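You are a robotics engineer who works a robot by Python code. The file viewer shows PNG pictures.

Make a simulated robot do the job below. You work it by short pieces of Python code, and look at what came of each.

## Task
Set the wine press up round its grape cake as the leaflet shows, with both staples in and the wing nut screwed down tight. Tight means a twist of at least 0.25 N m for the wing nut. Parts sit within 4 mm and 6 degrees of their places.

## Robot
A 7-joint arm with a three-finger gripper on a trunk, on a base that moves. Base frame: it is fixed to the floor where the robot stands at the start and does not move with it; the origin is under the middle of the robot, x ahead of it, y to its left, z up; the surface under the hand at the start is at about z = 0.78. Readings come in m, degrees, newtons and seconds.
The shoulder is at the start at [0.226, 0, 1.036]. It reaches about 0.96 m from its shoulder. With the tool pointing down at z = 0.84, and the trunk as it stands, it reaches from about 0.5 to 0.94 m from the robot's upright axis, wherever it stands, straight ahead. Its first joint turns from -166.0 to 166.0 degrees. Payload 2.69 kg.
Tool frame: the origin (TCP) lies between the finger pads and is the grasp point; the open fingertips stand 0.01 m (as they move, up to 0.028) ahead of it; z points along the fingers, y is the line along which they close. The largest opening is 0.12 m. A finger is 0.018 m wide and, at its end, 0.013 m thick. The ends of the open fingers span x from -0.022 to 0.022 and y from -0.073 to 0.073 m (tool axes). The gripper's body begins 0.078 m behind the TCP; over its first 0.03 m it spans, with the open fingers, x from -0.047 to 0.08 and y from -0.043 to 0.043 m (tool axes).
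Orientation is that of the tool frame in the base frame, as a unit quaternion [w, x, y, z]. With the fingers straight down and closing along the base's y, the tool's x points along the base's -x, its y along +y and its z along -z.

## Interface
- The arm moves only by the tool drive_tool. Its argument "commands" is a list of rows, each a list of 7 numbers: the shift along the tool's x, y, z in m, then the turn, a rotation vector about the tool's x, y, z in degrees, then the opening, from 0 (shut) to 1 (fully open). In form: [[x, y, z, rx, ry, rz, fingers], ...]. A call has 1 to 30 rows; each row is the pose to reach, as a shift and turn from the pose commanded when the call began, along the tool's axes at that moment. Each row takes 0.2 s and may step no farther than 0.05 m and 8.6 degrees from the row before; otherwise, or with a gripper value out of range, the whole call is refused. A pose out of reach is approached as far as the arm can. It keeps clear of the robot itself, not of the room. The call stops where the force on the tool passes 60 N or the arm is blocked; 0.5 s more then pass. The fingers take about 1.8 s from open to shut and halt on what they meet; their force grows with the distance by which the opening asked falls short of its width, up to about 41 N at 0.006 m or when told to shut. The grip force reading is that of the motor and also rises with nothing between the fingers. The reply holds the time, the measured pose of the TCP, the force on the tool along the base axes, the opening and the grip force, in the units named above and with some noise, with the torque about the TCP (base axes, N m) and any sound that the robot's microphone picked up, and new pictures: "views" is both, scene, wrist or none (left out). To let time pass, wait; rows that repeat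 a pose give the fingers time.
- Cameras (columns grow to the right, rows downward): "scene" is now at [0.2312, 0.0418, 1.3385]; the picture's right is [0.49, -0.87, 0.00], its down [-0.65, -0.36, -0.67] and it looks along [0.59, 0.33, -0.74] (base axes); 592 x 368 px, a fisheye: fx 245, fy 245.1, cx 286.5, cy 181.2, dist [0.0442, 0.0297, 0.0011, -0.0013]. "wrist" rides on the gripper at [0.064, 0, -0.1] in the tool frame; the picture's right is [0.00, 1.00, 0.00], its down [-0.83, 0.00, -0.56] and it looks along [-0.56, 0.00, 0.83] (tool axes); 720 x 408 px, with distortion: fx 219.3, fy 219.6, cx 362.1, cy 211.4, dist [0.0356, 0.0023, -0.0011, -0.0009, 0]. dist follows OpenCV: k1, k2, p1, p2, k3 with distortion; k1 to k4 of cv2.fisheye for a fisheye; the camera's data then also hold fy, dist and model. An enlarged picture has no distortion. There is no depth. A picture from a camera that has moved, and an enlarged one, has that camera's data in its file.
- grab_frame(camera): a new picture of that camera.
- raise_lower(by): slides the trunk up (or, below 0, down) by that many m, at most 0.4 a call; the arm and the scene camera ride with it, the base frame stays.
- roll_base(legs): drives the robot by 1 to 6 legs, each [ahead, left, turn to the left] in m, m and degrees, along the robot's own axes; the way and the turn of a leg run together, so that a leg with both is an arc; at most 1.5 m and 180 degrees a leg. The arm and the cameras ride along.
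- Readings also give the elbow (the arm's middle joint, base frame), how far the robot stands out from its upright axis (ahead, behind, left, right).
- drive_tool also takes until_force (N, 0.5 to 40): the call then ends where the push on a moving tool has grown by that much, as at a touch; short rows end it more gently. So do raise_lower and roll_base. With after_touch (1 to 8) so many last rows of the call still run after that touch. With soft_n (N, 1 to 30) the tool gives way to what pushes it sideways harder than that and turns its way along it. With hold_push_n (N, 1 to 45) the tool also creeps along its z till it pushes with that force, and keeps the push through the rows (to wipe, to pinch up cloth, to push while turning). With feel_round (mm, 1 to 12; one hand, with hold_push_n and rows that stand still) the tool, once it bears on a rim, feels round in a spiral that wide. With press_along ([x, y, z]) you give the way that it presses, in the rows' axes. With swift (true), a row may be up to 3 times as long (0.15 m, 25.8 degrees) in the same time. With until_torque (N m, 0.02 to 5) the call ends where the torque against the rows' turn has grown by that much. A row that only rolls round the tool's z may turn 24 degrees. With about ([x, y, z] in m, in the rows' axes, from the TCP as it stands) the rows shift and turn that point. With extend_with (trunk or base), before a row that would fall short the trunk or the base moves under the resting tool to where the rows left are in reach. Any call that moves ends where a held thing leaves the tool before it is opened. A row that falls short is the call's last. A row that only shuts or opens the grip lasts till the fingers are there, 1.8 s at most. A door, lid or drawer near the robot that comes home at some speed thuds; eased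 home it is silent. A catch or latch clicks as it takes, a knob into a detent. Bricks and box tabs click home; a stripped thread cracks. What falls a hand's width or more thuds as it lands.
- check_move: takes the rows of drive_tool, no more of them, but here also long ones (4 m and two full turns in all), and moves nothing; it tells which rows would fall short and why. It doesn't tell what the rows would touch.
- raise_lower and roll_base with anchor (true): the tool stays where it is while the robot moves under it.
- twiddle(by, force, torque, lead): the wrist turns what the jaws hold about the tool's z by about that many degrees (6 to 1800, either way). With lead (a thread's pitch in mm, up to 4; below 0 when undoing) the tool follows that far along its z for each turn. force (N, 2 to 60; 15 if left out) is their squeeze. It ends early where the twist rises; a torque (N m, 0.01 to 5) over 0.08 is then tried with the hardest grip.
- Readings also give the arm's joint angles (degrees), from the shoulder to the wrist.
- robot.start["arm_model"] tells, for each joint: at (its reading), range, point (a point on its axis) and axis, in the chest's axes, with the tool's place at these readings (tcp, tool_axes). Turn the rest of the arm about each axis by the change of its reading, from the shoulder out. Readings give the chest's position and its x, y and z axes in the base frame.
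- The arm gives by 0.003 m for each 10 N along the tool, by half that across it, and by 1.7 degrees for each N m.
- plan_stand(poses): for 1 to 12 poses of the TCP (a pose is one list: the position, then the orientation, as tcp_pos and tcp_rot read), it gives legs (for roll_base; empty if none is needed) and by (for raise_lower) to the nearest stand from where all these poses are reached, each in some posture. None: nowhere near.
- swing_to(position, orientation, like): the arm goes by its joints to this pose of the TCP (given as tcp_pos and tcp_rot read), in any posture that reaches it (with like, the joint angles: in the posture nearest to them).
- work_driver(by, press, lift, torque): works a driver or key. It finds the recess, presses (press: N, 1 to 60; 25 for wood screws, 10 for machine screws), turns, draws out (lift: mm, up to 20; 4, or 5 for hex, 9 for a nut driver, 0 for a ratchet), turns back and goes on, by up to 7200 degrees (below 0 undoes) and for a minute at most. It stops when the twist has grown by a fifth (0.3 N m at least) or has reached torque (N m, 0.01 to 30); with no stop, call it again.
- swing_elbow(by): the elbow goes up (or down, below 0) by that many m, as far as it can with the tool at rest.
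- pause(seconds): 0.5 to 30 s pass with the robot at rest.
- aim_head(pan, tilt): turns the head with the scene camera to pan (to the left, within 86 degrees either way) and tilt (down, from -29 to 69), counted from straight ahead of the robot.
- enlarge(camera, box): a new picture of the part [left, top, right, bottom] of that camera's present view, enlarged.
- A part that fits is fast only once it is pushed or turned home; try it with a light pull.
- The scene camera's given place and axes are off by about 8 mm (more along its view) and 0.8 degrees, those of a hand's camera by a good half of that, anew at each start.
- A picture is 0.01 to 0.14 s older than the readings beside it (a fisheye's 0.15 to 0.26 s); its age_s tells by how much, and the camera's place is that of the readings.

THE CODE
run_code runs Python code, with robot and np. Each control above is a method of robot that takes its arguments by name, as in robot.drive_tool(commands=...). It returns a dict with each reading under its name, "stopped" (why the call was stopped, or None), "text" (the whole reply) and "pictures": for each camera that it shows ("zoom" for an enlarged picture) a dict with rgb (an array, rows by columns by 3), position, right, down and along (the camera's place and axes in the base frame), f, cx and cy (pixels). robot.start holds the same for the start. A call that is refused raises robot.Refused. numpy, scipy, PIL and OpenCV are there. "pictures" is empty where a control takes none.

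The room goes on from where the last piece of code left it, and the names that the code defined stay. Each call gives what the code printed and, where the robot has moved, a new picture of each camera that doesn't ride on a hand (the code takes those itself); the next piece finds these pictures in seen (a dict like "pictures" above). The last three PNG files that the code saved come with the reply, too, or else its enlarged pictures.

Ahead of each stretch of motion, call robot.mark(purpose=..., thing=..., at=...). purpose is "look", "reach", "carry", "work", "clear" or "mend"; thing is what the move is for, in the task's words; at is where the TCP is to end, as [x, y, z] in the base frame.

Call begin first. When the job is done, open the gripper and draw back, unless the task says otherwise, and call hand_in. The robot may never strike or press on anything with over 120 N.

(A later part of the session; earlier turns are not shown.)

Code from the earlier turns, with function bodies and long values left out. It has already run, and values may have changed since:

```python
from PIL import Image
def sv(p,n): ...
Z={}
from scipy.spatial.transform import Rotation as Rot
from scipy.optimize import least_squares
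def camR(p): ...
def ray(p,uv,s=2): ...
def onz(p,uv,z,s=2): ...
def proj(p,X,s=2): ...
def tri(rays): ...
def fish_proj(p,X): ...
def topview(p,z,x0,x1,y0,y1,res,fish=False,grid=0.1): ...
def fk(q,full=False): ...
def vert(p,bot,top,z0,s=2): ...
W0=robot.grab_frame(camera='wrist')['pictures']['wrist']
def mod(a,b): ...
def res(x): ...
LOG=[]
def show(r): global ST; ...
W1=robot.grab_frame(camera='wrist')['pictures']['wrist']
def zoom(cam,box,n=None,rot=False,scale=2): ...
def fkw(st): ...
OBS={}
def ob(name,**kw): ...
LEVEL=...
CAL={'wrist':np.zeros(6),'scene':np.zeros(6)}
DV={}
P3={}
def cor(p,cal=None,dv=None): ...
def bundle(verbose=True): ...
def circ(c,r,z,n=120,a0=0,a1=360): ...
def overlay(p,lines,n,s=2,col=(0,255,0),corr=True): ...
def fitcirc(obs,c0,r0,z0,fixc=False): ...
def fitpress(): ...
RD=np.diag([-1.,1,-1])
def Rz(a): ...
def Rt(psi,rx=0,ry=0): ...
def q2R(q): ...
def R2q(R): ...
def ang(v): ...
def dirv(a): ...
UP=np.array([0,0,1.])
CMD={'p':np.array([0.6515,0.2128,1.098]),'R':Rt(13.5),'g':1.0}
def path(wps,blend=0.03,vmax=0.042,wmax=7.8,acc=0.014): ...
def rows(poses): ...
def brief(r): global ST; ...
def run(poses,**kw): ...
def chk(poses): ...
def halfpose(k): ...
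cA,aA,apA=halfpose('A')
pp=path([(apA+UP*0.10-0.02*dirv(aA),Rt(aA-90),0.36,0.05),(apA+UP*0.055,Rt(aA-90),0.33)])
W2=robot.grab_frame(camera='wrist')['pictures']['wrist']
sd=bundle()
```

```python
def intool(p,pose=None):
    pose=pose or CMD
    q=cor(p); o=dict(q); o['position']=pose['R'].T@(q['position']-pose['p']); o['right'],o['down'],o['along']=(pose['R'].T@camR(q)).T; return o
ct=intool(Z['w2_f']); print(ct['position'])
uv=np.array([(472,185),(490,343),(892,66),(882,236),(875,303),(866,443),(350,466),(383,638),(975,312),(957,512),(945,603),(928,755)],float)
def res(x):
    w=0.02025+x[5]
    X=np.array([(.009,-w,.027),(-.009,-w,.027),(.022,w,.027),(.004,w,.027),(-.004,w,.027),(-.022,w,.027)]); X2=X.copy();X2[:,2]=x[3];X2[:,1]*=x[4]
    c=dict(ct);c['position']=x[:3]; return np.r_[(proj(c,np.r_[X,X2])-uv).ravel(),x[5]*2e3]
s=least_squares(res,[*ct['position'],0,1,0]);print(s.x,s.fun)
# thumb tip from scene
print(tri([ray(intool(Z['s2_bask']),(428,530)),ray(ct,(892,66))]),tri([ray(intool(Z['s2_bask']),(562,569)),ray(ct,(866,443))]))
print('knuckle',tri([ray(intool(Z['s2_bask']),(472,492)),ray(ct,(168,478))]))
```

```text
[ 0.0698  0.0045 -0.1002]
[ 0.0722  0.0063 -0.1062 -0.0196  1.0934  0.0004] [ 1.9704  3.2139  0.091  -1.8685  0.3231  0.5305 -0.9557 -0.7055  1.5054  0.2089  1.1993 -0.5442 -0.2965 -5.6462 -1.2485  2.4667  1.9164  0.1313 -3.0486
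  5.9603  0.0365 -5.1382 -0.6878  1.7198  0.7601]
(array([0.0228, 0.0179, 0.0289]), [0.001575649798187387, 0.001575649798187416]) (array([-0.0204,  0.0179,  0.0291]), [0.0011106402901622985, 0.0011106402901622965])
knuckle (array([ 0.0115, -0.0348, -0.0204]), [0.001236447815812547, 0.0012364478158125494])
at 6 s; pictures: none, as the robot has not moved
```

```python
FIX={'h_nr_b':(2,0.780,0.0005)}
import inspect
def bundle(verbose=True):
    names=[n for n in OBS if len(OBS[n])>1]; views=sorted({v for n in names for v in OBS[n]}); sts=sorted({(Z[v]['cam'],Z[v]['st']) for v in views})
    X0=[tri([ray(cor(Z[v]),uv) for v,uv in OBS[n].items()])[0] for n in names]
    x0=np.concatenate([CAL['wrist'],CAL['scene'],np.ravel([DV.get(s,np.zeros(6)) for s in sts]),np.ravel(X0)])
    byv={v:([i for i,n in enumerate(names) if v in OBS[n]],np.array([OBS[n][v] for n in names if v in OBS[n]],float)) for v in views}
    def un(x): return {'wrist':x[:6],'scene':x[6:12]},{s:x[12+6*i:18+6*i] for i,s in enumerate(sts)},x[12+6*len(sts):].reshape(-1,3)
    def res(x):
        cal,dv,X=un(x);r=[]
        for v,(ii,uv) in byv.items(): r.append(((proj(cor(Z[v],cal,dv),X[ii])-uv)/1.2).ravel())
        r+= [cal['wrist']/np.array([.004]*3+[.006]*3),cal['scene']/np.array([.006,.006,.009]+[.011]*3)]
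        for s in sts: r.append(dv[s]/np.array([.0008]*3+[.0015]*3))
        for g in LEVEL:
            z=np.array([X[names.index(n),2] for n in g if n in names]); r.append((z-z.mean())/.0003)
        r.append([(X[names.index(n),i]-v)/sg for n,(i,v,sg) in FIX.items()])
        return np.concatenate(r)
    s=least_squares(res,x0,x_scale=0.001,loss='soft_l1',f_scale=2.5)
    cal,dv,X=un(s.x);CAL.update(cal);DV.update(dv);P3.update(zip(names,X))
    if verbose:
        print('cal',cal)
        for k in dv: print(k,dv[k])
        for v,(ii,uv) in byv.items():
            e=np.linalg.norm(proj(cor(Z[v]),X[ii])-uv,axis=1); print(v,'%.1f/%.1f'%(np.sqrt((e**2).mean()),e.max()),names[ii[e.argmax()]],end='; ')
        print()
bundle(); fitpress(); print(halfpose('A'), intool(Z['w2_f'])['position'])
cA,aA,apA=halfpose('A')
gA=np.array([0.9423,0.4627,apA[2]+0.010])
robot.mark(purpose='reach',thing='basket half',at=list(gA))
pp=path([(gA+UP*0.02,Rt(aA-90),0.3,0.01),(gA,Rt(aA-90),0.2)])
r=run(pp+[(gA,Rt(aA-90),0.0)])
def wpic(n='a.png'):
    W=robot.grab_frame(camera='wrist')['pictures']['wrist'];Image.fromarray(W['rgb']).resize((1440,816),Image.LANCZOS).save(n);W['cam']='wrist';W['st']=len(LOG);return W
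Z['w3_a']=zoom('wrist',[60,10,460,300],'a.png')
```

```text
cal {'wrist': array([ 0.0068, -0.0033, -0.0052, -0.0036, -0.0043, -0.0018]), 'scene': array([ 0.0012, -0.001 ,  0.0047,  0.0005, -0.0009, -0.0008])}
('scene', 0) [ 0.0003 -0.0002  0.0005  0.0001  0.0003 -0.0002]
('scene', 1) [-0.0003  0.0001 -0.0006 -0.     -0.0003  0.0003]
('wrist', 0) [-0.0002  0.0001  0.0005  0.0009 -0.0005 -0.0005]
('wrist', 1) [-0.     -0.0001 -0.0015 -0.0009  0.0001  0.0011]
('wrist', 2) [ 0.0002  0.      0.0009 -0.0001  0.0003 -0.0006]
bask 1.5/2.4 A_li; nut 0.6/0.7 f_l; press 1.4/1.9 rib; s1_bask 1.6/3.0 A_li; s1_press 1.3/1.9 rib; s1_stap 1.4/2.5 l_l; stap 2.3/4.9 n_l; w1_bask 1.1/1.9 B_lo; w1_press 1.1/1.1 rib; w1_stap 1.1/1.7 h_nr_b; w2_a 1.2/2.1 A_li; w2_f 0.6/0.8 A5_il; w2_l 0.6/0.7 f_r; w_bask 1.6/2.5 eA_l; w_press 0.5/0.5 rib; w_stap 1.0/1.4 l_r; 
top (array([0.6276, 0.5463, 0.0648, 0.9365]), np.float64(0.002828813496125508))
bot (array([0.6274, 0.5453, 0.0677, 0.8375]), np.float64(0.00104563882345865))
rim (array([0.6273, 0.5454, 0.1161, 0.8516]), np.float64(0.0019486804023366167))
rib r 0.08547289263090205 press yaw 15.276534406198522
(array([0.8676, 0.4449, 0.9035]), np.float64(13.568142860984423), array([0.9423, 0.463 , 0.9035])) [ 0.0701  0.0046 -0.102 ]
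time: 7.9 | tcp_pos: [0.9408, 0.4639, 0.9106] | force: [0.7, -0.4, 0.0] | ft_torque: [-0.01, -0.02, 0.02] | grip_width: 0.0094 | gripper_force: 39.3 | joint angles: [26.6, 104.9, -95.4, 63.9, -74.3, 91.7, -53.2] | elbow: [0.6865, 0.2064, 1.1265] | joints allow a turn about the tool's z of: [230.0, -120.0] | chest position: [0.2414, 0.2292, 1.0358]
meas-cmd mm [-1.5    1.2   -2.906] deg [0.     0.     0.0788]
at 8 s; pictures: scene, a.png
```

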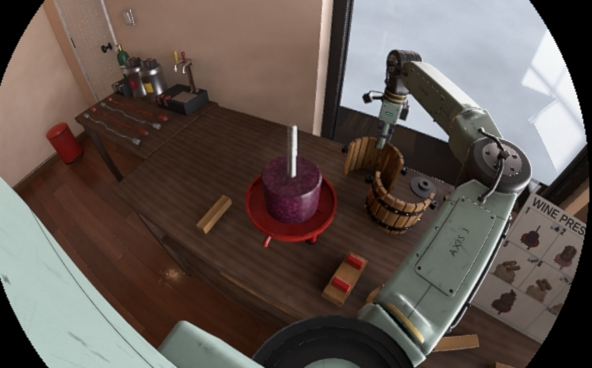

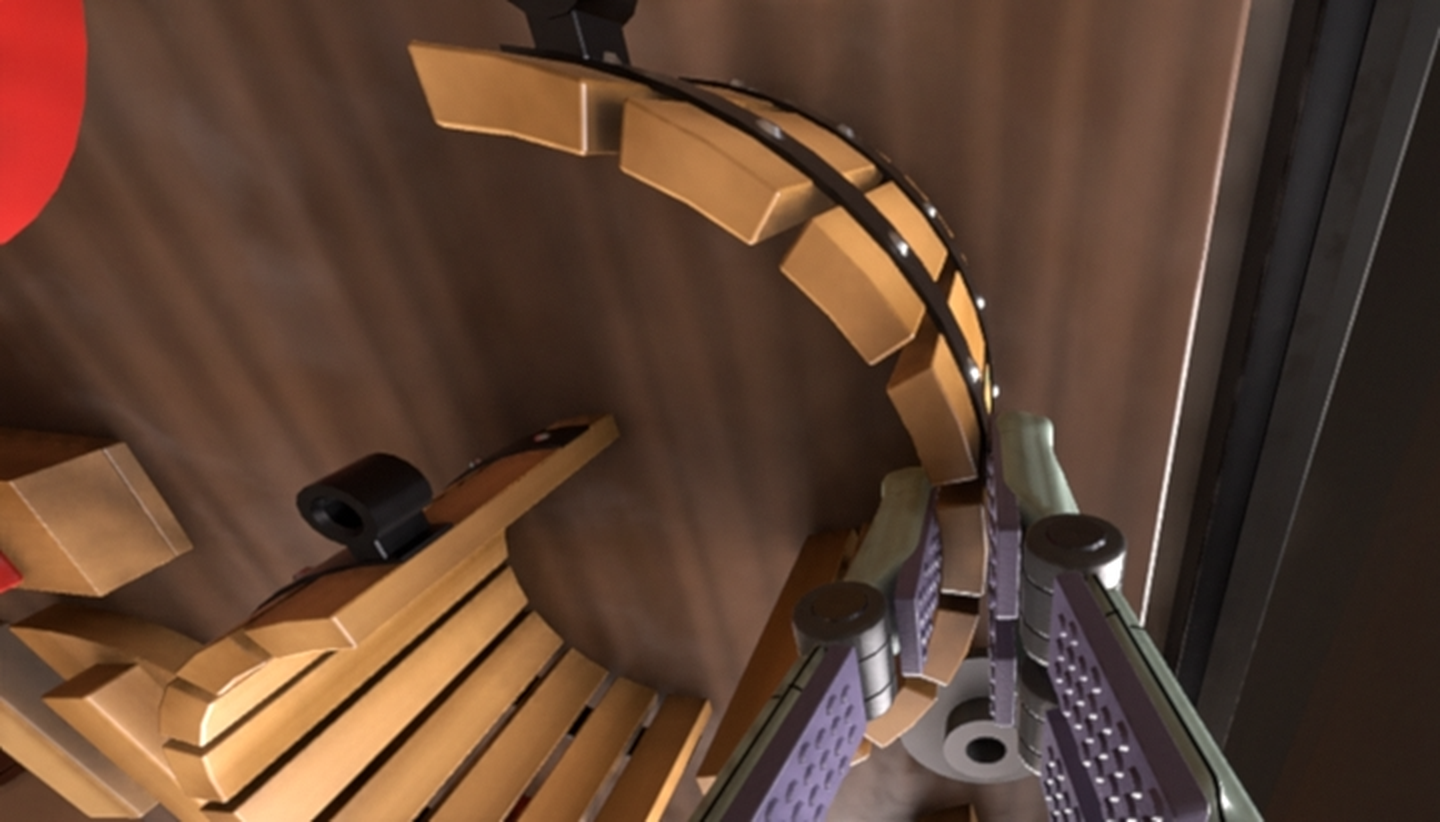

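```python
print(Z['w3_a']['position'],fkw(ST)[0])
GA=dict(CMD)
PC=np.array([0.6274,0.5455,0]);PA=15.5;ZF=0.8375
U=dirv(PA);V=dirv(PA+90)
def PP(u,v,z): return PC+U*u+V*v+UP*z
zA=gA[2]+ZF-0.78
robot.mark(purpose='carry',thing='basket half',at=list(PP(.0768,0,zA)))
pp=path([(gA+UP*0.15,Rt(aA-90),0,0.04),(PP(.0768+.10,0,1.06),Rt(PA-90),0,0.05),(PP(.0768+.04,0,1.002),Rt(PA-90),0)],vmax=0.035,acc=0.01)
chk(pp)
r=run(pp)
Z['w4_a']=zoom('wrist',[0,0,480,350],'a.png')
Z['s4']=zoom('scene',[235,120,360,252],'b.png')
```

```text
[0.9243 0.5248 1.0105] [0.9421 0.4633 0.9107]
16 rows; every row is in reach
time: 11.6 | tcp_pos: [0.7414, 0.5782, 1.0014] | force: [0.6, 0.1, -2.5] | ft_torque: [0.02, -0.07, -0.03] | grip_width: 0.0094 | gripper_force: 41.2 | joint angles: [23.9, 113.9, -83.1, 90.7, -65.8, 96.1, -22.3] | elbow: [0.6671, 0.2294, 1.1847] | joints allow a turn about the tool's z of: [200.0, -150.0] | chest position: [0.2414, 0.2288, 1.0361]
meas-cmd mm [ 1.448   1.4866 -0.6   ] deg [-0.1131  0.23   -0.1339]
at 12 s; pictures: scene, a.png, b.png
```

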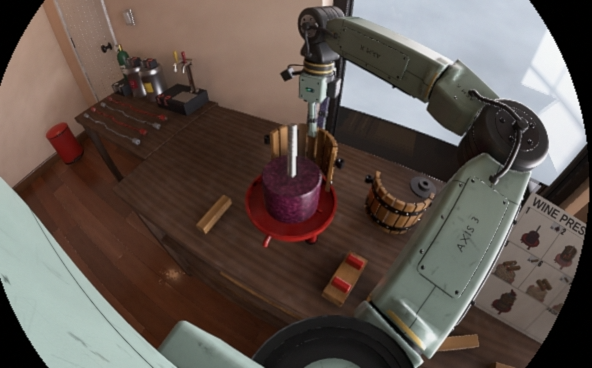

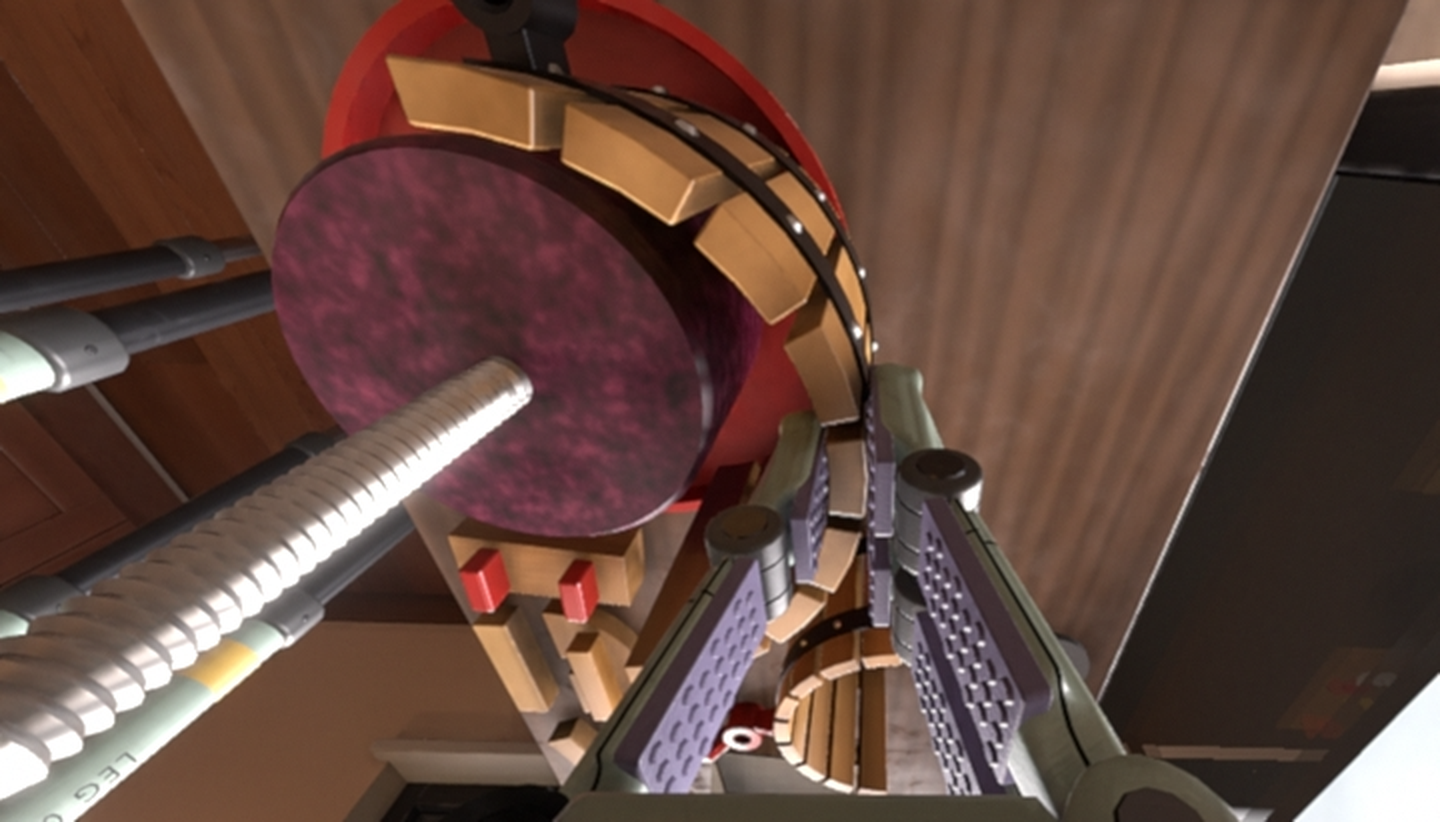

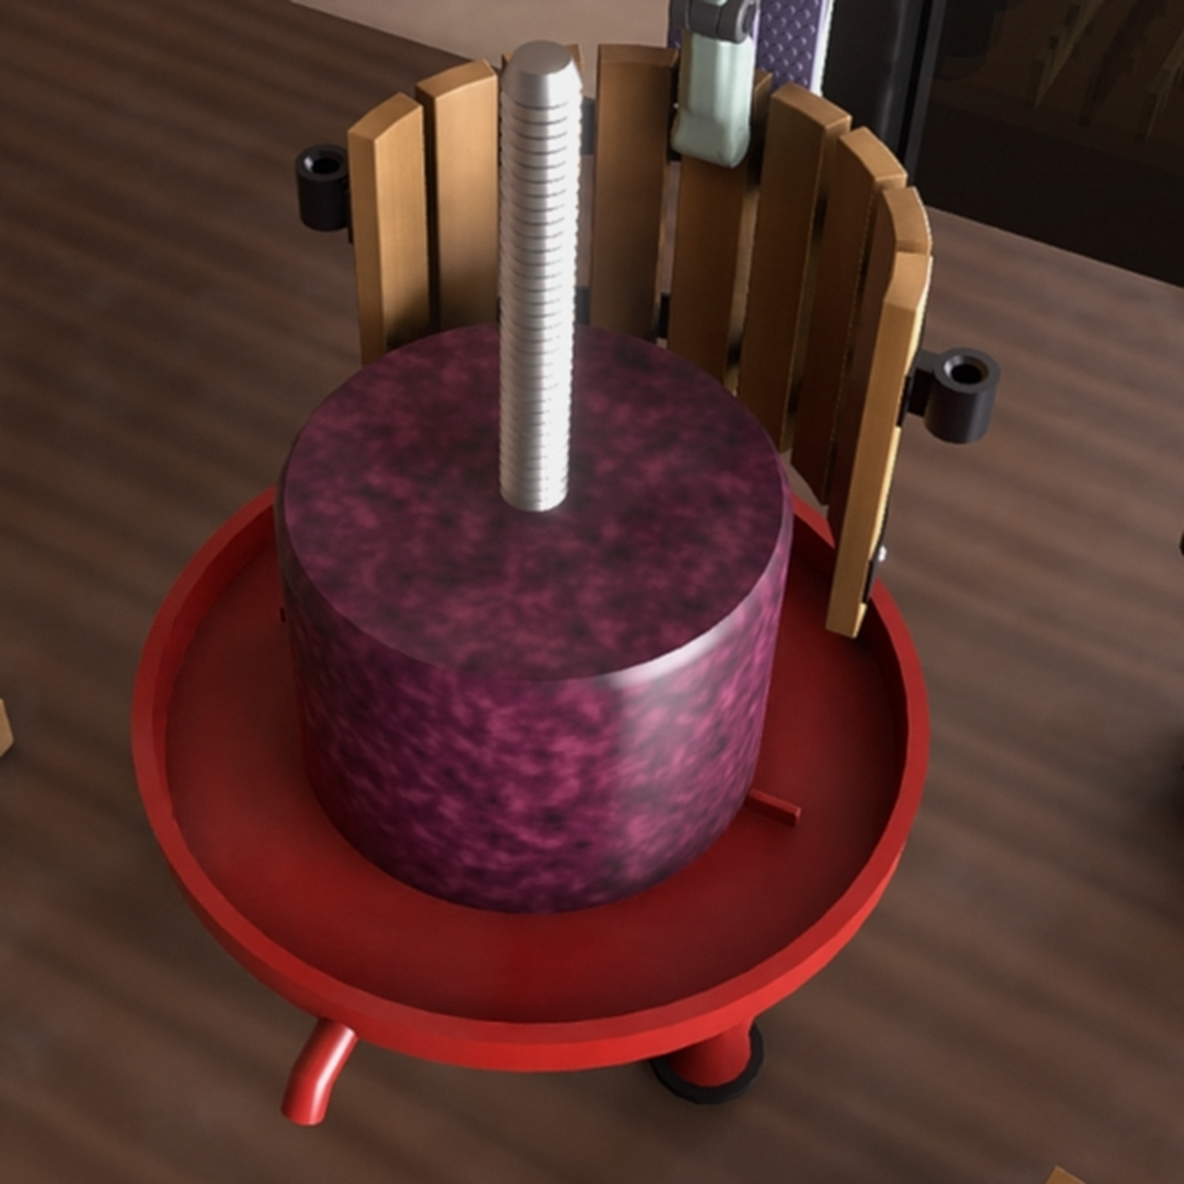

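```python
def loc(X,c,a): return Rz(a).T@(X-c)
HM={}
for n in ('lo','li','ri','ro','li_b','ri_b','ro_b'): print(n,loc(P3['A_'+n],cA,aA))
for n in ('eA_l','eA_r','A5_il','A5_ol','A5_ir','A5_or'): print(n,loc(P3[n],cA,aA))
cB,aB,apB=halfpose('B')
for n in ('B_lo','B_li','B_ri','B_ro','eB_l','eB_r'): print(n,loc(P3[n],cB,aB))
HH=0.1235;RI=.0718;RO=.0804
HM=dict(lo=(.002,RO,0),li=(.002,RI,0),ri=(.002,-RI,0),ro=(.002,-RO,0),lo_b=(.002,RO,-HH),li_b=(.002,RI,-HH),ri_b=(.002,-RI,-HH),ro_b=(.002,-RO,-HH),el=(.0115,.0937,-.0205),er=(.0115,-.0937,-.0205))
def fitpose(model,obs,p0,R0,tilt=0.05):
    def res(x):
        R=Rot.from_rotvec(x[3:]).as_matrix()@R0
        return np.concatenate([(proj(cor(Z[v]),x[:3]+R@np.array(model[n]))[0]-uv) for v,o in obs.items() for n,uv in o.items()]+[x[3:5]/tilt])
    s=least_squares(res,[*p0,0,0,0],x_scale=.001,loss='soft_l1',f_scale=2); R=Rot.from_rotvec(s.x[3:]).as_matrix()@R0
    print('res',np.round(s.fun,1)); return s.x[:3],R
def inP(X): return Rz(PA).T@(np.array(X)-PC)
def rvP(R,a=0): return np.degrees(Rot.from_matrix(Rz(PA).T@R@Rz(-a)).as_rotvec())
ob('sp_top',s4=(543,57));ob('rib',s4=(799,809));ob('sp_base',s4=(534,487),w4_a=(503,383),s1_press=(586,490),press=(564,536),w1_press=(967,606));ob('h_fr',w4_a=(630,606));ob('h_nl',w4_a=(449,536))
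OBS['eA_l'].pop('w_bask')
bundle();fitpress();print(P3['sp_top'],P3['sp_base'])
p,R=fitpose(HM,{'s4':dict(lo=(348,130),li=(373,141),ri=(888,304),ro=(917,310),el=(323,160),er=(966,370),ri_b=(827,631),ro_b=(854,638)),'w4_a':dict(lo=(386,55),li=(411,124))},PP(.04,0,.99),Rz(PA))
print(inP(p),rvP(R),inP(p+R@[0,0,-HH]))
def presslines():
    return [circ(PC,.0652,.9368),circ(PC,.0677,ZF),circ(PC,.1161,.8516),circ(PC,.0085,.9368),circ(PC,.0055,1.070),np.array([PP(0,0,.9368),PP(0,0,1.07)]),np.array([PP(0,-.0855,.843),PP(0,.0855,.843)]),np.array([PP(-.11,0,.834),PP(-.136,0,.834),PP(-.136,0,.82)])]
overlay(Z['s4'],presslines(),'a.png');overlay(Z['w4_a'],presslines(),'b.png')
```

```text
lo [ 0.0024  0.0806 -0.0001]
li [ 0.0016  0.0716 -0.0002]
ri [ 0.0018 -0.0718  0.0002]
ro [ 0.0022 -0.0804  0.0002]
li_b [ 0.0008  0.0716 -0.1235]
ri_b [ 0.0014 -0.0716 -0.1235]
ro_b [ 0.0024 -0.0799 -0.1235]
eA_l [ 0.0077  0.0938 -0.0198]
eA_r [ 0.0109 -0.0935 -0.0209]
A5_il [0.0699 0.0099 0.0002]
A5_ol [ 0.0789  0.0111 -0.0002]
A5_ir [ 0.0703 -0.0101 -0.    ]
A5_or [ 0.0789 -0.0111 -0.0001]
B_lo [ 0.0022 -0.0801 -0.0001]
B_li [ 0.0018 -0.0716  0.0001]
B_ri [ 0.002   0.0714 -0.    ]
B_ro [ 0.002   0.0803 -0.    ]
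eB_l [ 0.0113 -0.0941 -0.0205]
eB_r [ 0.0116  0.0934 -0.0204]
cal {'wrist': array([ 0.0067, -0.0032, -0.0053, -0.0036, -0.0045, -0.0013]), 'scene': array([ 0.0015, -0.0014,  0.004 , -0.0001, -0.0007,  0.0007])}
('scene', 0) [ 0.0002  0.0001  0.0004  0.0001 -0.0001  0.0005]
('scene', 1) [-0.0002  0.0006 -0.0006  0.0004 -0.0007  0.001 ]
('scene', 4) [ 0.0001 -0.0007  0.0002 -0.0005  0.0008 -0.0015]
('wrist', 0) [-0.0002 -0.0002  0.0002  0.0017 -0.0005 -0.0001]
('wrist', 1) [-0.0001  0.0002 -0.0016 -0.001  -0.0002  0.0011]
('wrist', 2) [ 0.0005  0.0002  0.001   0.0004  0.0002 -0.0005]
('wrist', 4) [-0.0003 -0.0002  0.0003 -0.0004  0.0006 -0.0005]
bask 1.4/2.3 A_lo; nut 0.7/0.9 f_l; press 1.4/2.4 rib; s1_bask 1.5/3.0 A_li; s1_press 1.1/1.5 rib; s1_stap 1.4/2.5 l_l; s4 1.2/1.8 rib; stap 2.3/4.8 n_l; w1_bask 1.0/1.8 eA_r; w1_press 2.3/2.6 sp_base; w1_stap 1.0/1.9 h_nr_b; w2_a 1.3/2.3 A_li; w2_f 0.6/0.8 A5_ir; w2_l 0.6/0.7 f_r; w4_a 0.4/0.5 h_nl; w_bask 1.2/1.8 A_lo; w_press 0.6/0.6 rib; w_stap 1.0/1.3 n_r; 
top (array([0.628 , 0.5467, 0.0648, 0.9368]), np.float64(0.0029326918344253355))
bot (array([0.6277, 0.5457, 0.0677, 0.8377]), np.float64(0.0010812162986740675))
rim (array([0.6277, 0.546 , 0.1162, 0.8517]), np.float64(0.0020572373501827057))
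rib r 0.08545945634752657 press yaw 15.210571189408896
[0.6281 0.547  1.0703] [0.6273 0.5464 0.9369]
res [-2.2  1.3  0.7 -0.9 -4.4 -1.9  0.   2.7  2.5  0.4  2.  -1.6 -1.5 -2.1 -0.4  1.4 -0.1  2.7  0.1 -1.1 -0.1  0.1]
[ 0.0428 -0.0001  0.995 ] [-0.2646  0.4035 -0.3829] [ 0.0419 -0.0007  0.8715]
at 12 s; pictures: a.png, b.png
```

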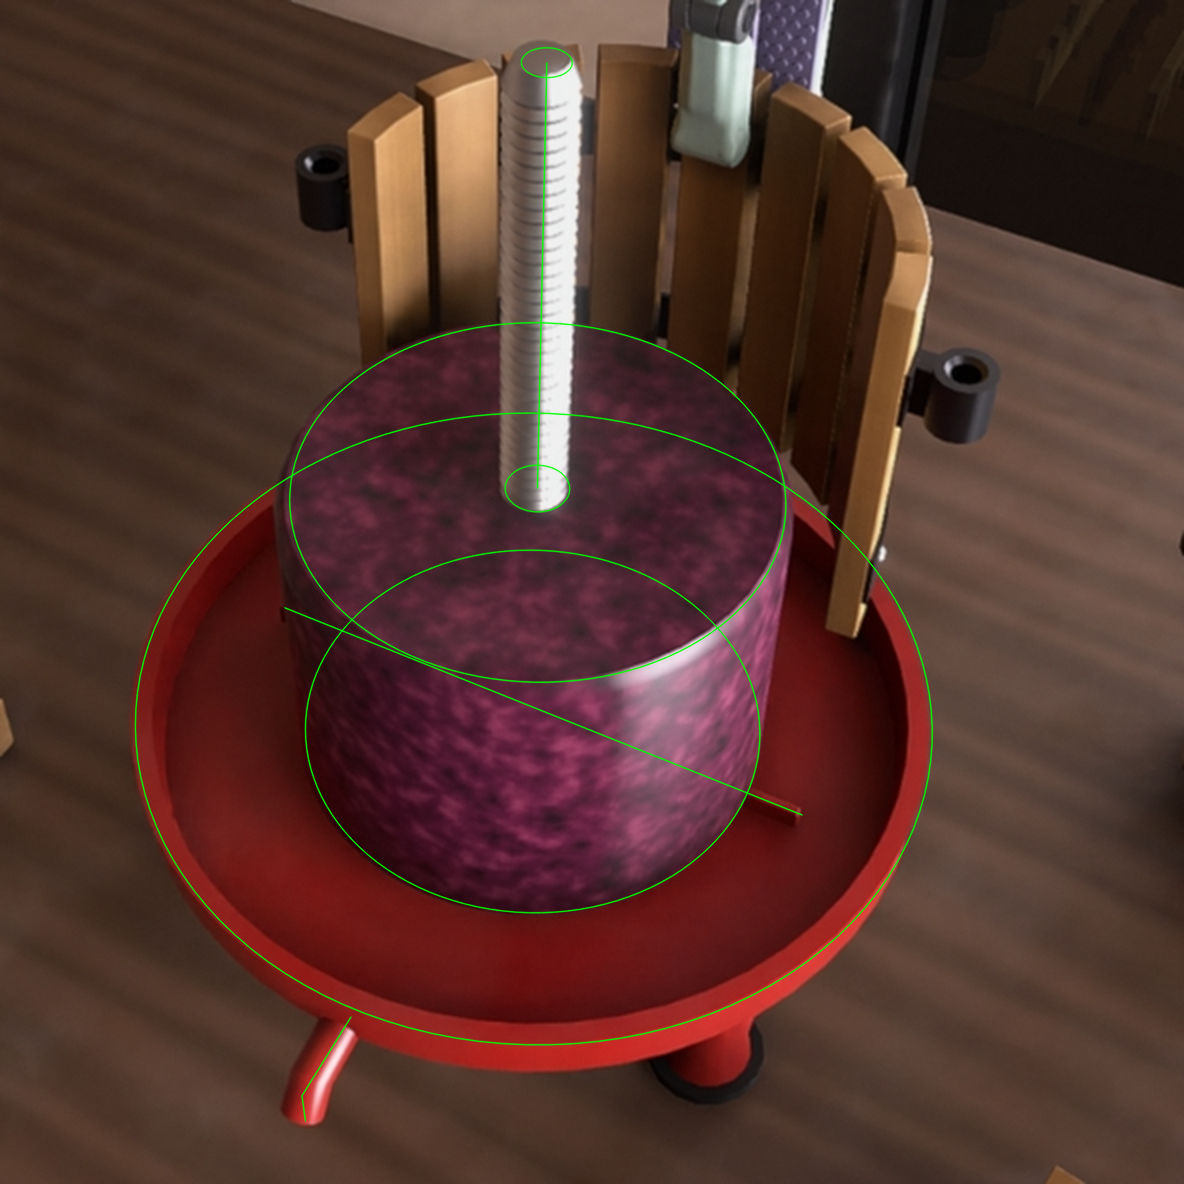

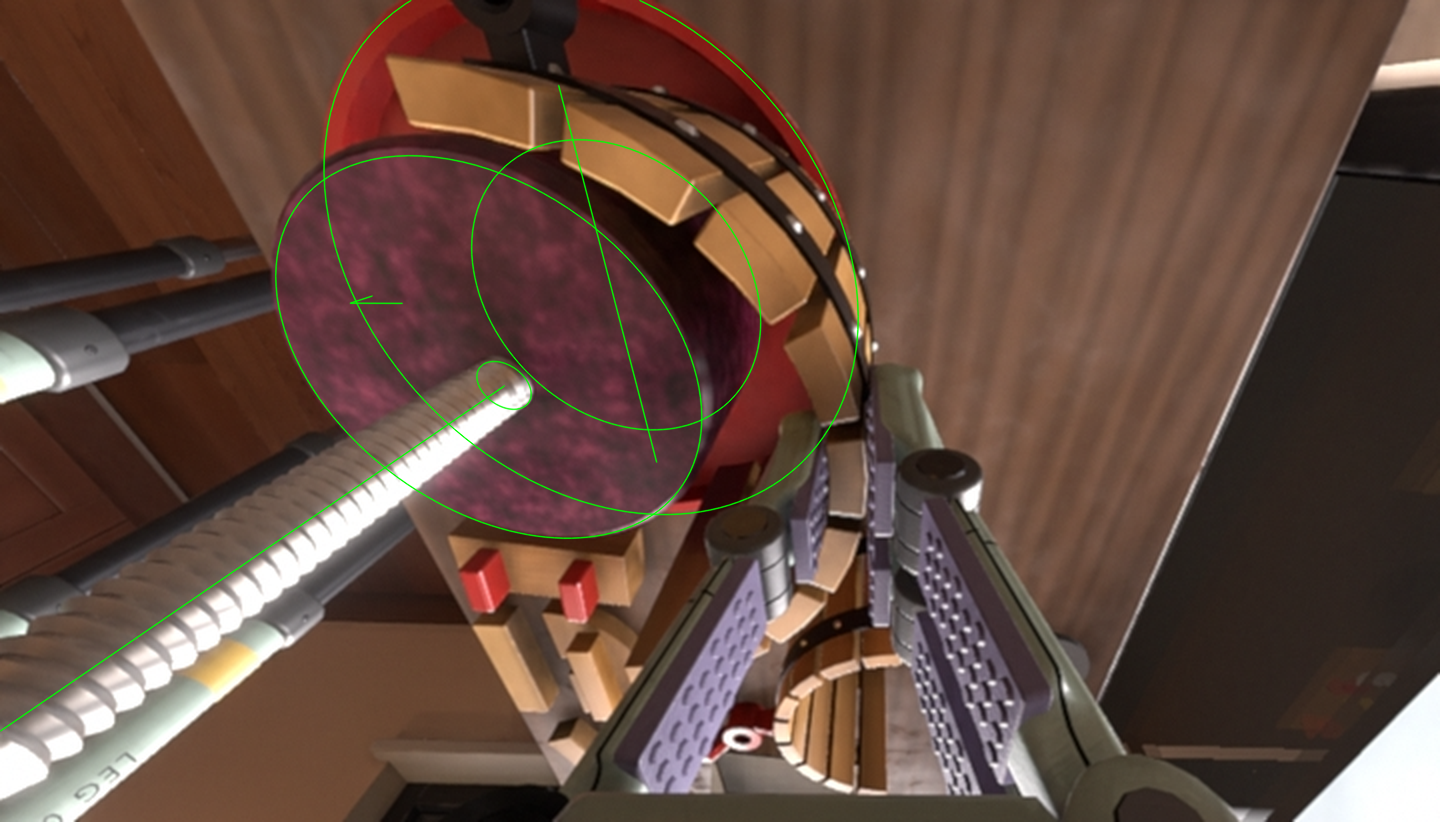

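```python
PC=np.array([0.6275,0.5463,0]);PA=15.9;U=dirv(PA);V=dirv(PA+90)
def holdrel(p,R): return CMD['R'].T@(p-CMD['p']),CMD['R'].T@R
def toolfor(rel,p,R): 
    Rtool=R@rel[1].T; return p-Rtool@rel[0],Rtool
relA=holdrel(p+R@[0,0,-HH],R)
p1,R1=toolfor(relA,PP(.012,0,ZF+.028),Rz(PA)); p2,R2=toolfor(relA,PP(.003,0,ZF+.0025),Rz(PA))
print(inP(p1),inP(p2))
r=run(path([(p1,R1,0,.01),(p2,R2,0)],vmax=.012,acc=.005))
Z['w5_a']=zoom('wrist',[100,0,420,260],'a.png')
Z['s5']=zoom('scene',[240,125,350,245],'b.png')
```

```text
[0.0859 0.0005 0.9965] [0.0769 0.0005 0.971 ]
time: 13.2 | tcp_pos: [0.7012, 0.5687, 0.9708] | force: [0.1, 0.1, -3.3] | ft_torque: [0.04, -0.12, 0.02] | grip_width: 0.0094 | gripper_force: 40.7 | joint angles: [26.9, 109.3, -80.2, 101.7, -69.2, 94.6, -15.4] | elbow: [0.6739, 0.2064, 1.1597] | joints allow a turn about the tool's z of: [190.0, -160.0] | chest position: [0.2409, 0.2293, 1.037]
meas-cmd mm [-0.1451  0.7981 -0.2341] deg [ 0.1382  0.2229 -0.0216]
at 13 s; pictures: scene, a.png, b.png
```

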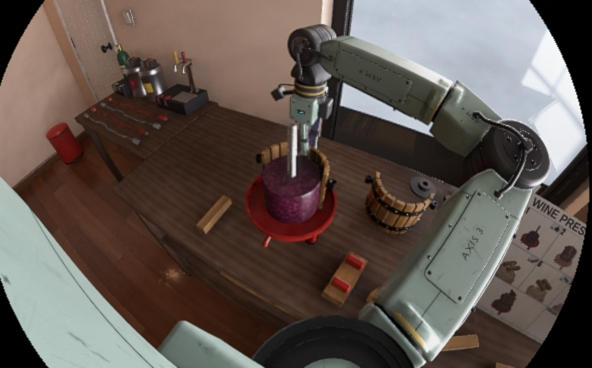

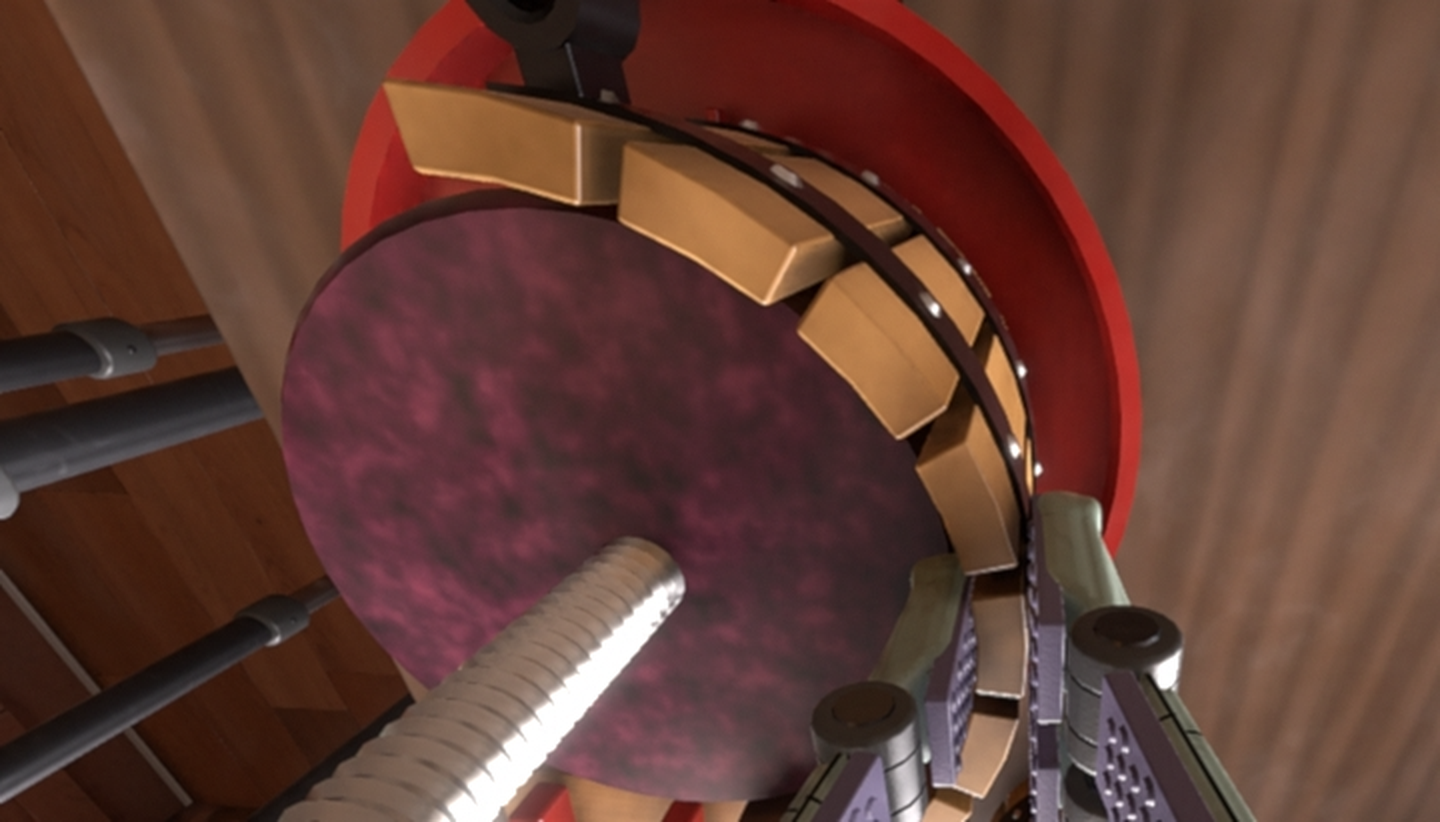

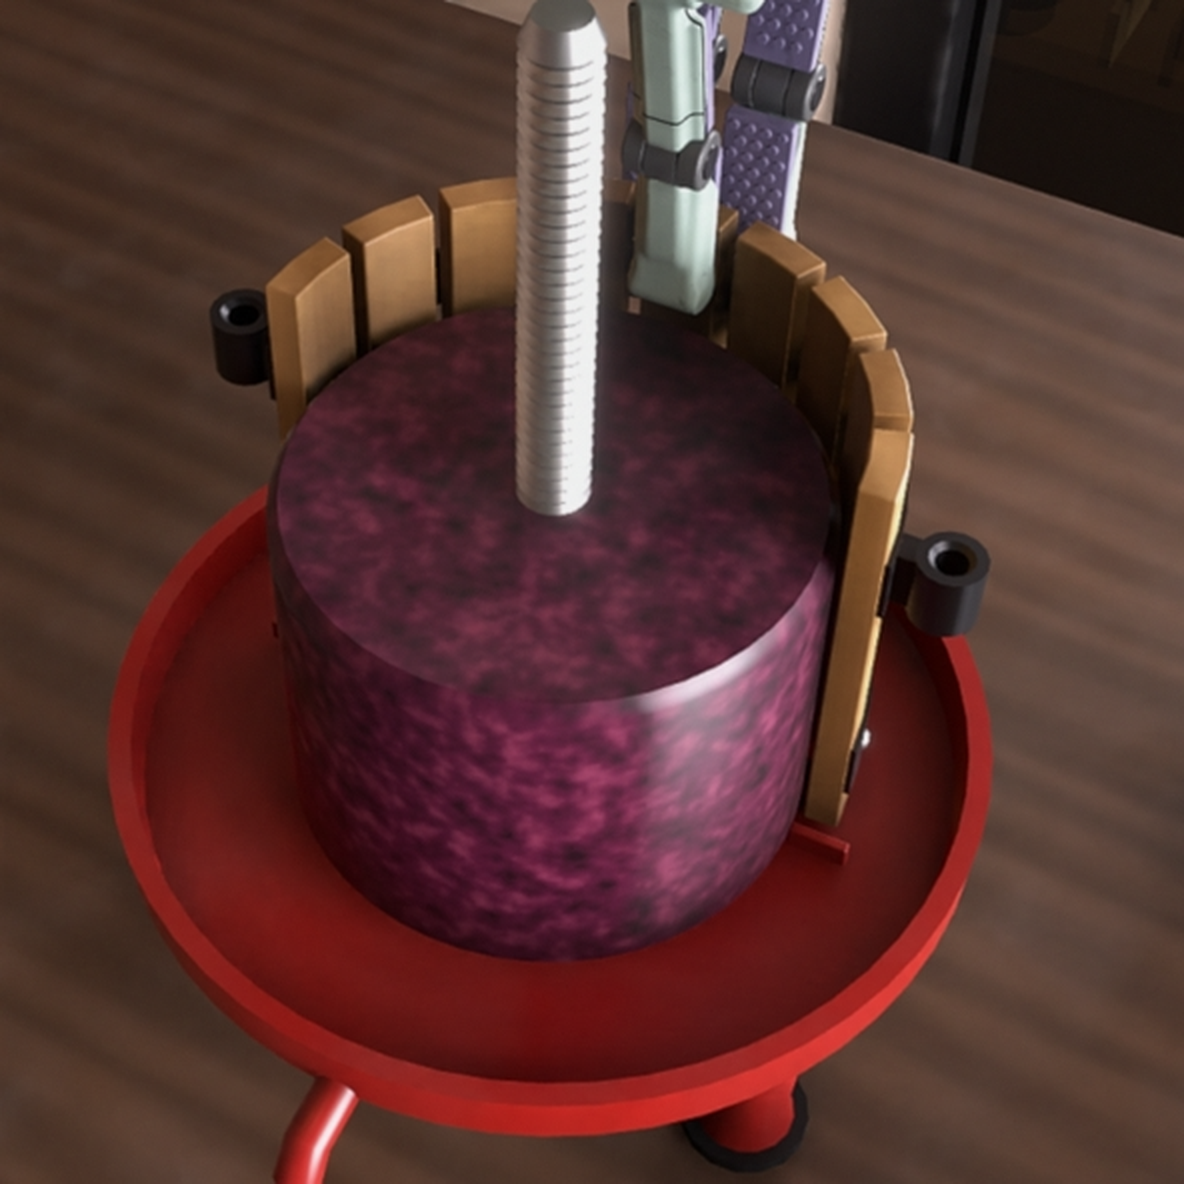

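```python
def align(v,obs):
    key=(Z[v]['cam'],Z[v]['st'])
    X=np.array([P3[n] for n in obs]);uv=np.array(list(obs.values()),float)
    s=least_squares(lambda x: np.r_[(proj(cor(Z[v],None,{key:x}),X)-uv).ravel()/1.2,x/np.array([.0008]*3+[.0015]*3)],np.zeros(6),x_scale=.001)
    DV[key]=s.x; print('align',v,s.x,np.round(s.fun[:-6],1))
align('s5',dict(sp_base=(553,490),rib=(847,846)));align('w5_a',dict(sp_base=(647,574)))
p,R=fitpose(HM,{'s5':dict(lo=(266,282),li=(294,294),ri=(860,490),ro=(893,500),el=(240,310),er=(953,559),ri_b=(806,816),ro_b=(835,826)),'w5_a':dict(lo=(383,81),li=(416,169))},PP(.0,0,.96),Rz(PA))
print(inP(p),rvP(R),inP(p+R@[0,0,-HH]))
print('left rib',inP(onz(cor(Z['w5_a']),(714,109),.843)),'right rib',inP(P3['rib']))
Z['t']=zoom('wrist',[235,20,285,50],'a.png')
```

```text
align s5 [ 0.0001 -0.0008  0.0003 -0.0007  0.0006 -0.0017] [ 0.6 -1.5 -0.3  1.7]
align w5_a [-0.0013 -0.0004  0.0009 -0.0005  0.0008 -0.0003] [-0.6  0.2]
res [ 0.4  2.1  3.6  0.9  2.5  1.2  6.3  4.   5.4 -3.1  4.  -1.7 -0.5 -0.   1.4  2.1 -1.6 -9.2  0.5 -7.3  0.2 -0. ]
[ 0.0032 -0.0008  0.9652] [ 0.5455 -0.1976  0.2615] [0.0036 0.0004 0.8417]
left rib [-0.0006  0.0852  0.843 ] right rib [-0.0002 -0.0849  0.8432]
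at 13 s; pictures: a.png
```

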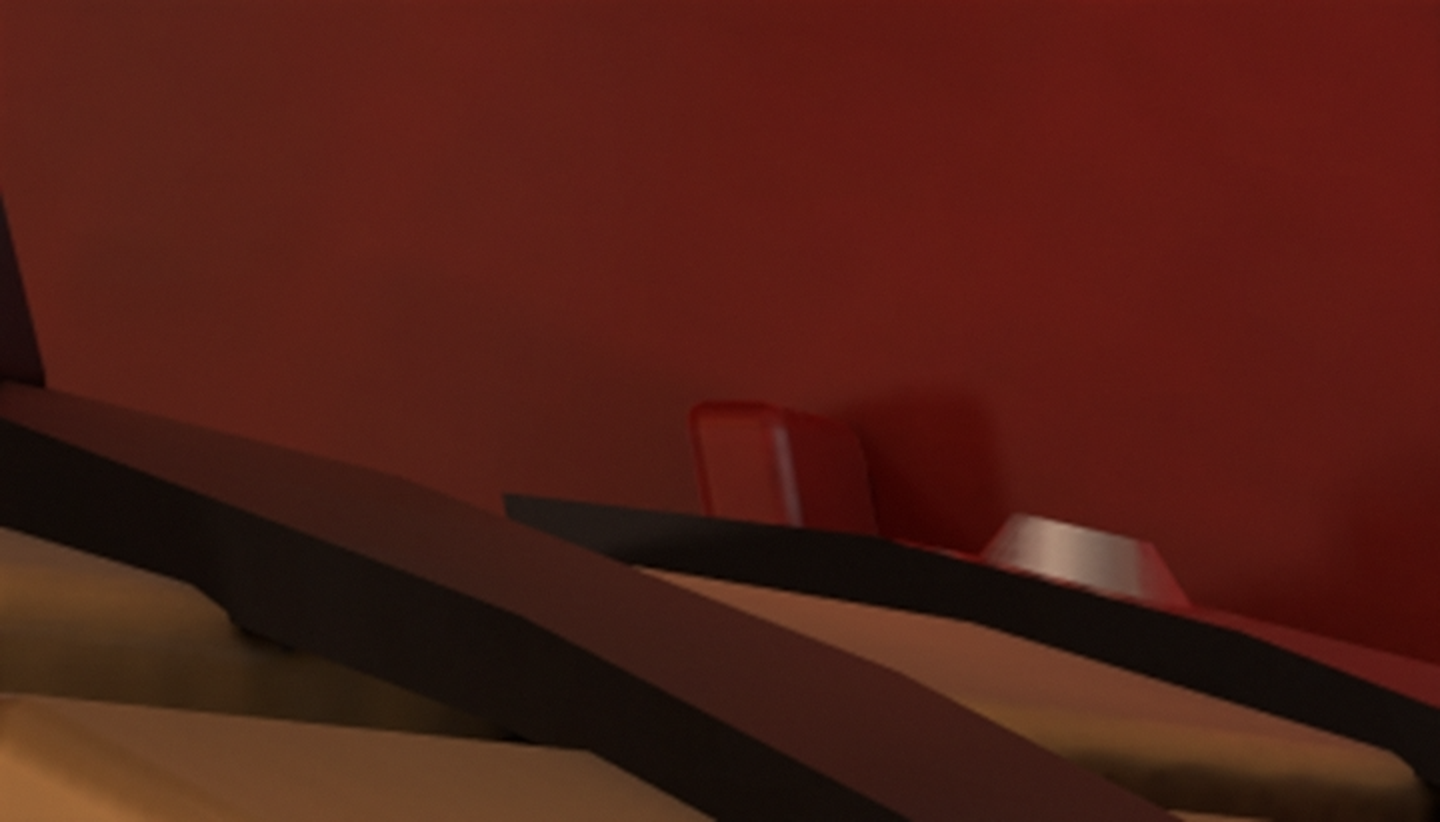

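```python
def line(d,n,R=None,g=None,p0=None):
    p0=CMD['p'] if p0 is None else p0
    return [(p0+np.array(d)*(i+1)/n,CMD['R'] if R is None else R,CMD['g'] if g is None else g) for i in range(n)]
a=line(-U*.0034-UP*.0015+V*.0003,3); b=line(-UP*.004,4,p0=a[-1][0])
pre=dict(CMD)
r=run(a+b,until_force=3)
print(inP(CMD['p']))
Z['s6']=zoom('scene',[240,125,350,245],'b.png')
```

```text
time: 14.7 | tcp_pos: [0.6975, 0.5678, 0.9701] | force: [0.2, -0.5, -3.1] | ft_torque: [0.01, -0.08, 0.01] | grip_width: 0.0094 | gripper_force: 40.6 | joint angles: [27.0, 109.5, -80.1, 102.5, -69.1, 94.5, -14.6] | elbow: [0.6762, 0.2076, 1.1639] | joints allow a turn about the tool's z of: [190.0, -160.0] | chest position: [0.2408, 0.2293, 1.037] | stopped in row 5: the force on the tool changed by as much as was asked; the commanded pose now lies on the row's line, as far along as the tool got
STOPPED stopped in row 5: the force on the tool changed by as much as was asked; the commanded pose now lies on the row's line, as far along as the tool got
meas-cmd mm [0. 0. 0.] deg [ 0.0924 -0.0292 -0.0225]
[0.0732 0.0015 0.9701]
at 15 s; pictures: scene, b.png
```

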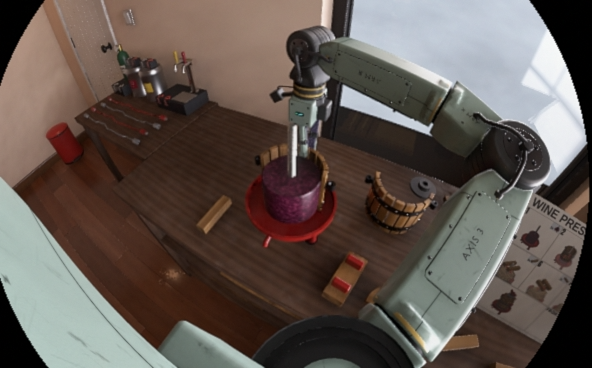

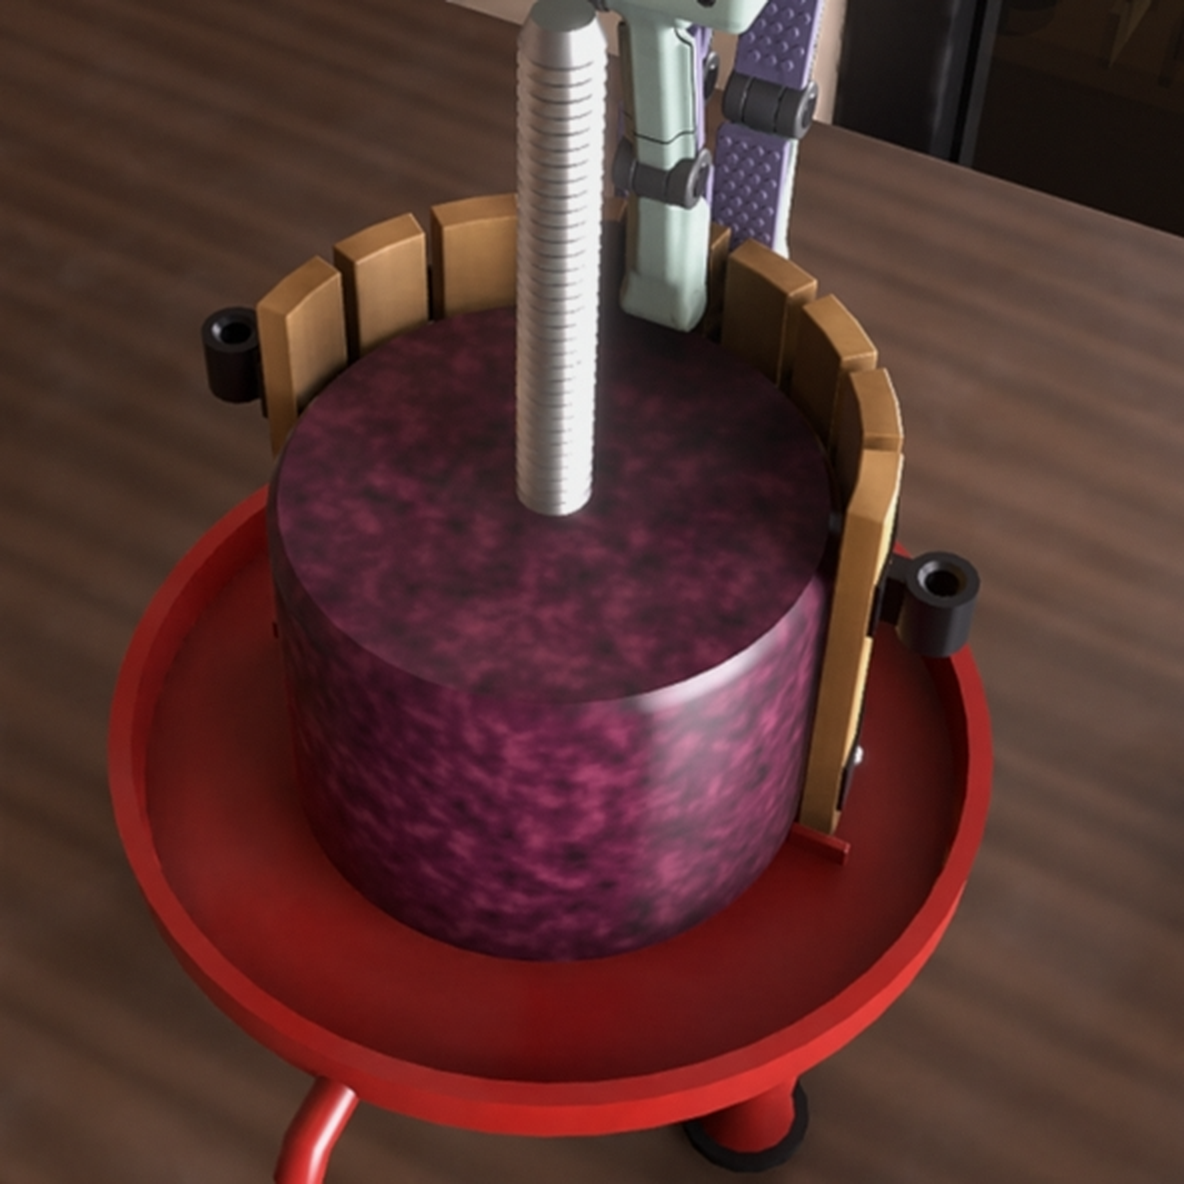

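```python
CMD['p']=np.array([*a[-1][0][:2],0.9695])+np.array([0,0.0008,0])
robot.mark(purpose='clear',thing='basket half',at=list(CMD['p']+UP*.06))
p0=CMD['p']-UP*.0008;R0=CMD['R']
cB,aB,apB=halfpose('B'); gB=cB+dirv(aB)*.0744+UP*0.010; RB=Rt(aB-270)
step=Rz(13.5)@np.array([-0.062,-0.026,0])
r=run([(p0,R0,0),(p0,R0,0.24)])
robot.mark(purpose='reach',thing='basket half',at=list(gB))
r=run(path([(p0+UP*.06,R0,0.26,.025),(gB+UP*.045-step,RB,0.3)]))
Z['s7']=zoom('scene',[240,125,350,245],'b.png')
brief(robot.roll_base(legs=[[-0.062,-0.026,0]])); print(ST['robot x, y, heading'],ST['chest axes'],fkw(ST)[0])
Z['w8']=zoom('wrist',[270,0,620,260],'a.png');print(Z['w8']['position'])
Z['w8b']=zoom('wrist',[0,0,360,300],'c.png')
```

```text
time: 15.6 | tcp_pos: [0.6985, 0.568, 0.9695] | force: [-0.2, -0.1, 0.4] | ft_torque: [0.01, -0.01, 0.0] | grip_width: 0.0284 | gripper_force: 0.0 | joint angles: [27.0, 109.4, -80.3, 102.4, -69.2, 94.4, -14.7] | elbow: [0.6766, 0.2091, 1.1605] | joints allow a turn about the tool's z of: [190.0, -160.0] | chest position: [0.2407, 0.2292, 1.0371]
meas-cmd mm [ 0.507 -0.059  0.8  ] deg [ 0.0695  0.1312 -0.0221]
time: 18.1 | tcp_pos: [0.8139, 0.3581, 0.9604] | force: [-0.4, -0.5, 1.1] | ft_torque: [-0.01, -0.01, -0.03] | grip_width: 0.0351 | gripper_force: 0.0 | joint angles: [53.5, 103.7, -77.5, 101.1, -74.1, 99.1, -39.3] | elbow: [0.626, 0.055, 1.1286] | joints allow a turn about the tool's z of: [220.0, -130.0] | chest position: [0.2407, 0.2292, 1.037]
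meas-cmd mm [1.8535 0.3519 1.6533] deg [-0.0521 -0.2508 -0.1565]
time: 19.3 | tcp_pos: [0.761, 0.3184, 0.9617] | force: [0.1, -0.2, 0.7] | ft_torque: [0.01, -0.03, 0.0] | grip_width: 0.0351 | gripper_force: 0.0 | joint angles: [53.5, 103.7, -77.6, 101.1, -74.1, 99.2, -39.3] | elbow: [0.5729, 0.0177, 1.1278] | chest position: [0.1879, 0.1895, 1.0364]
[0.0653, 0.1597, 13.3] [[0.9728, 0.2315, 0.0004], [-0.2315, 0.9728, 0.0001], [-0.0004, -0.0002, 1.0]] [0.7607 0.3168 0.9608]
[0.7444 0.379  1.0601]
at 19 s; pictures: scene, b.png, a.png, c.png
```

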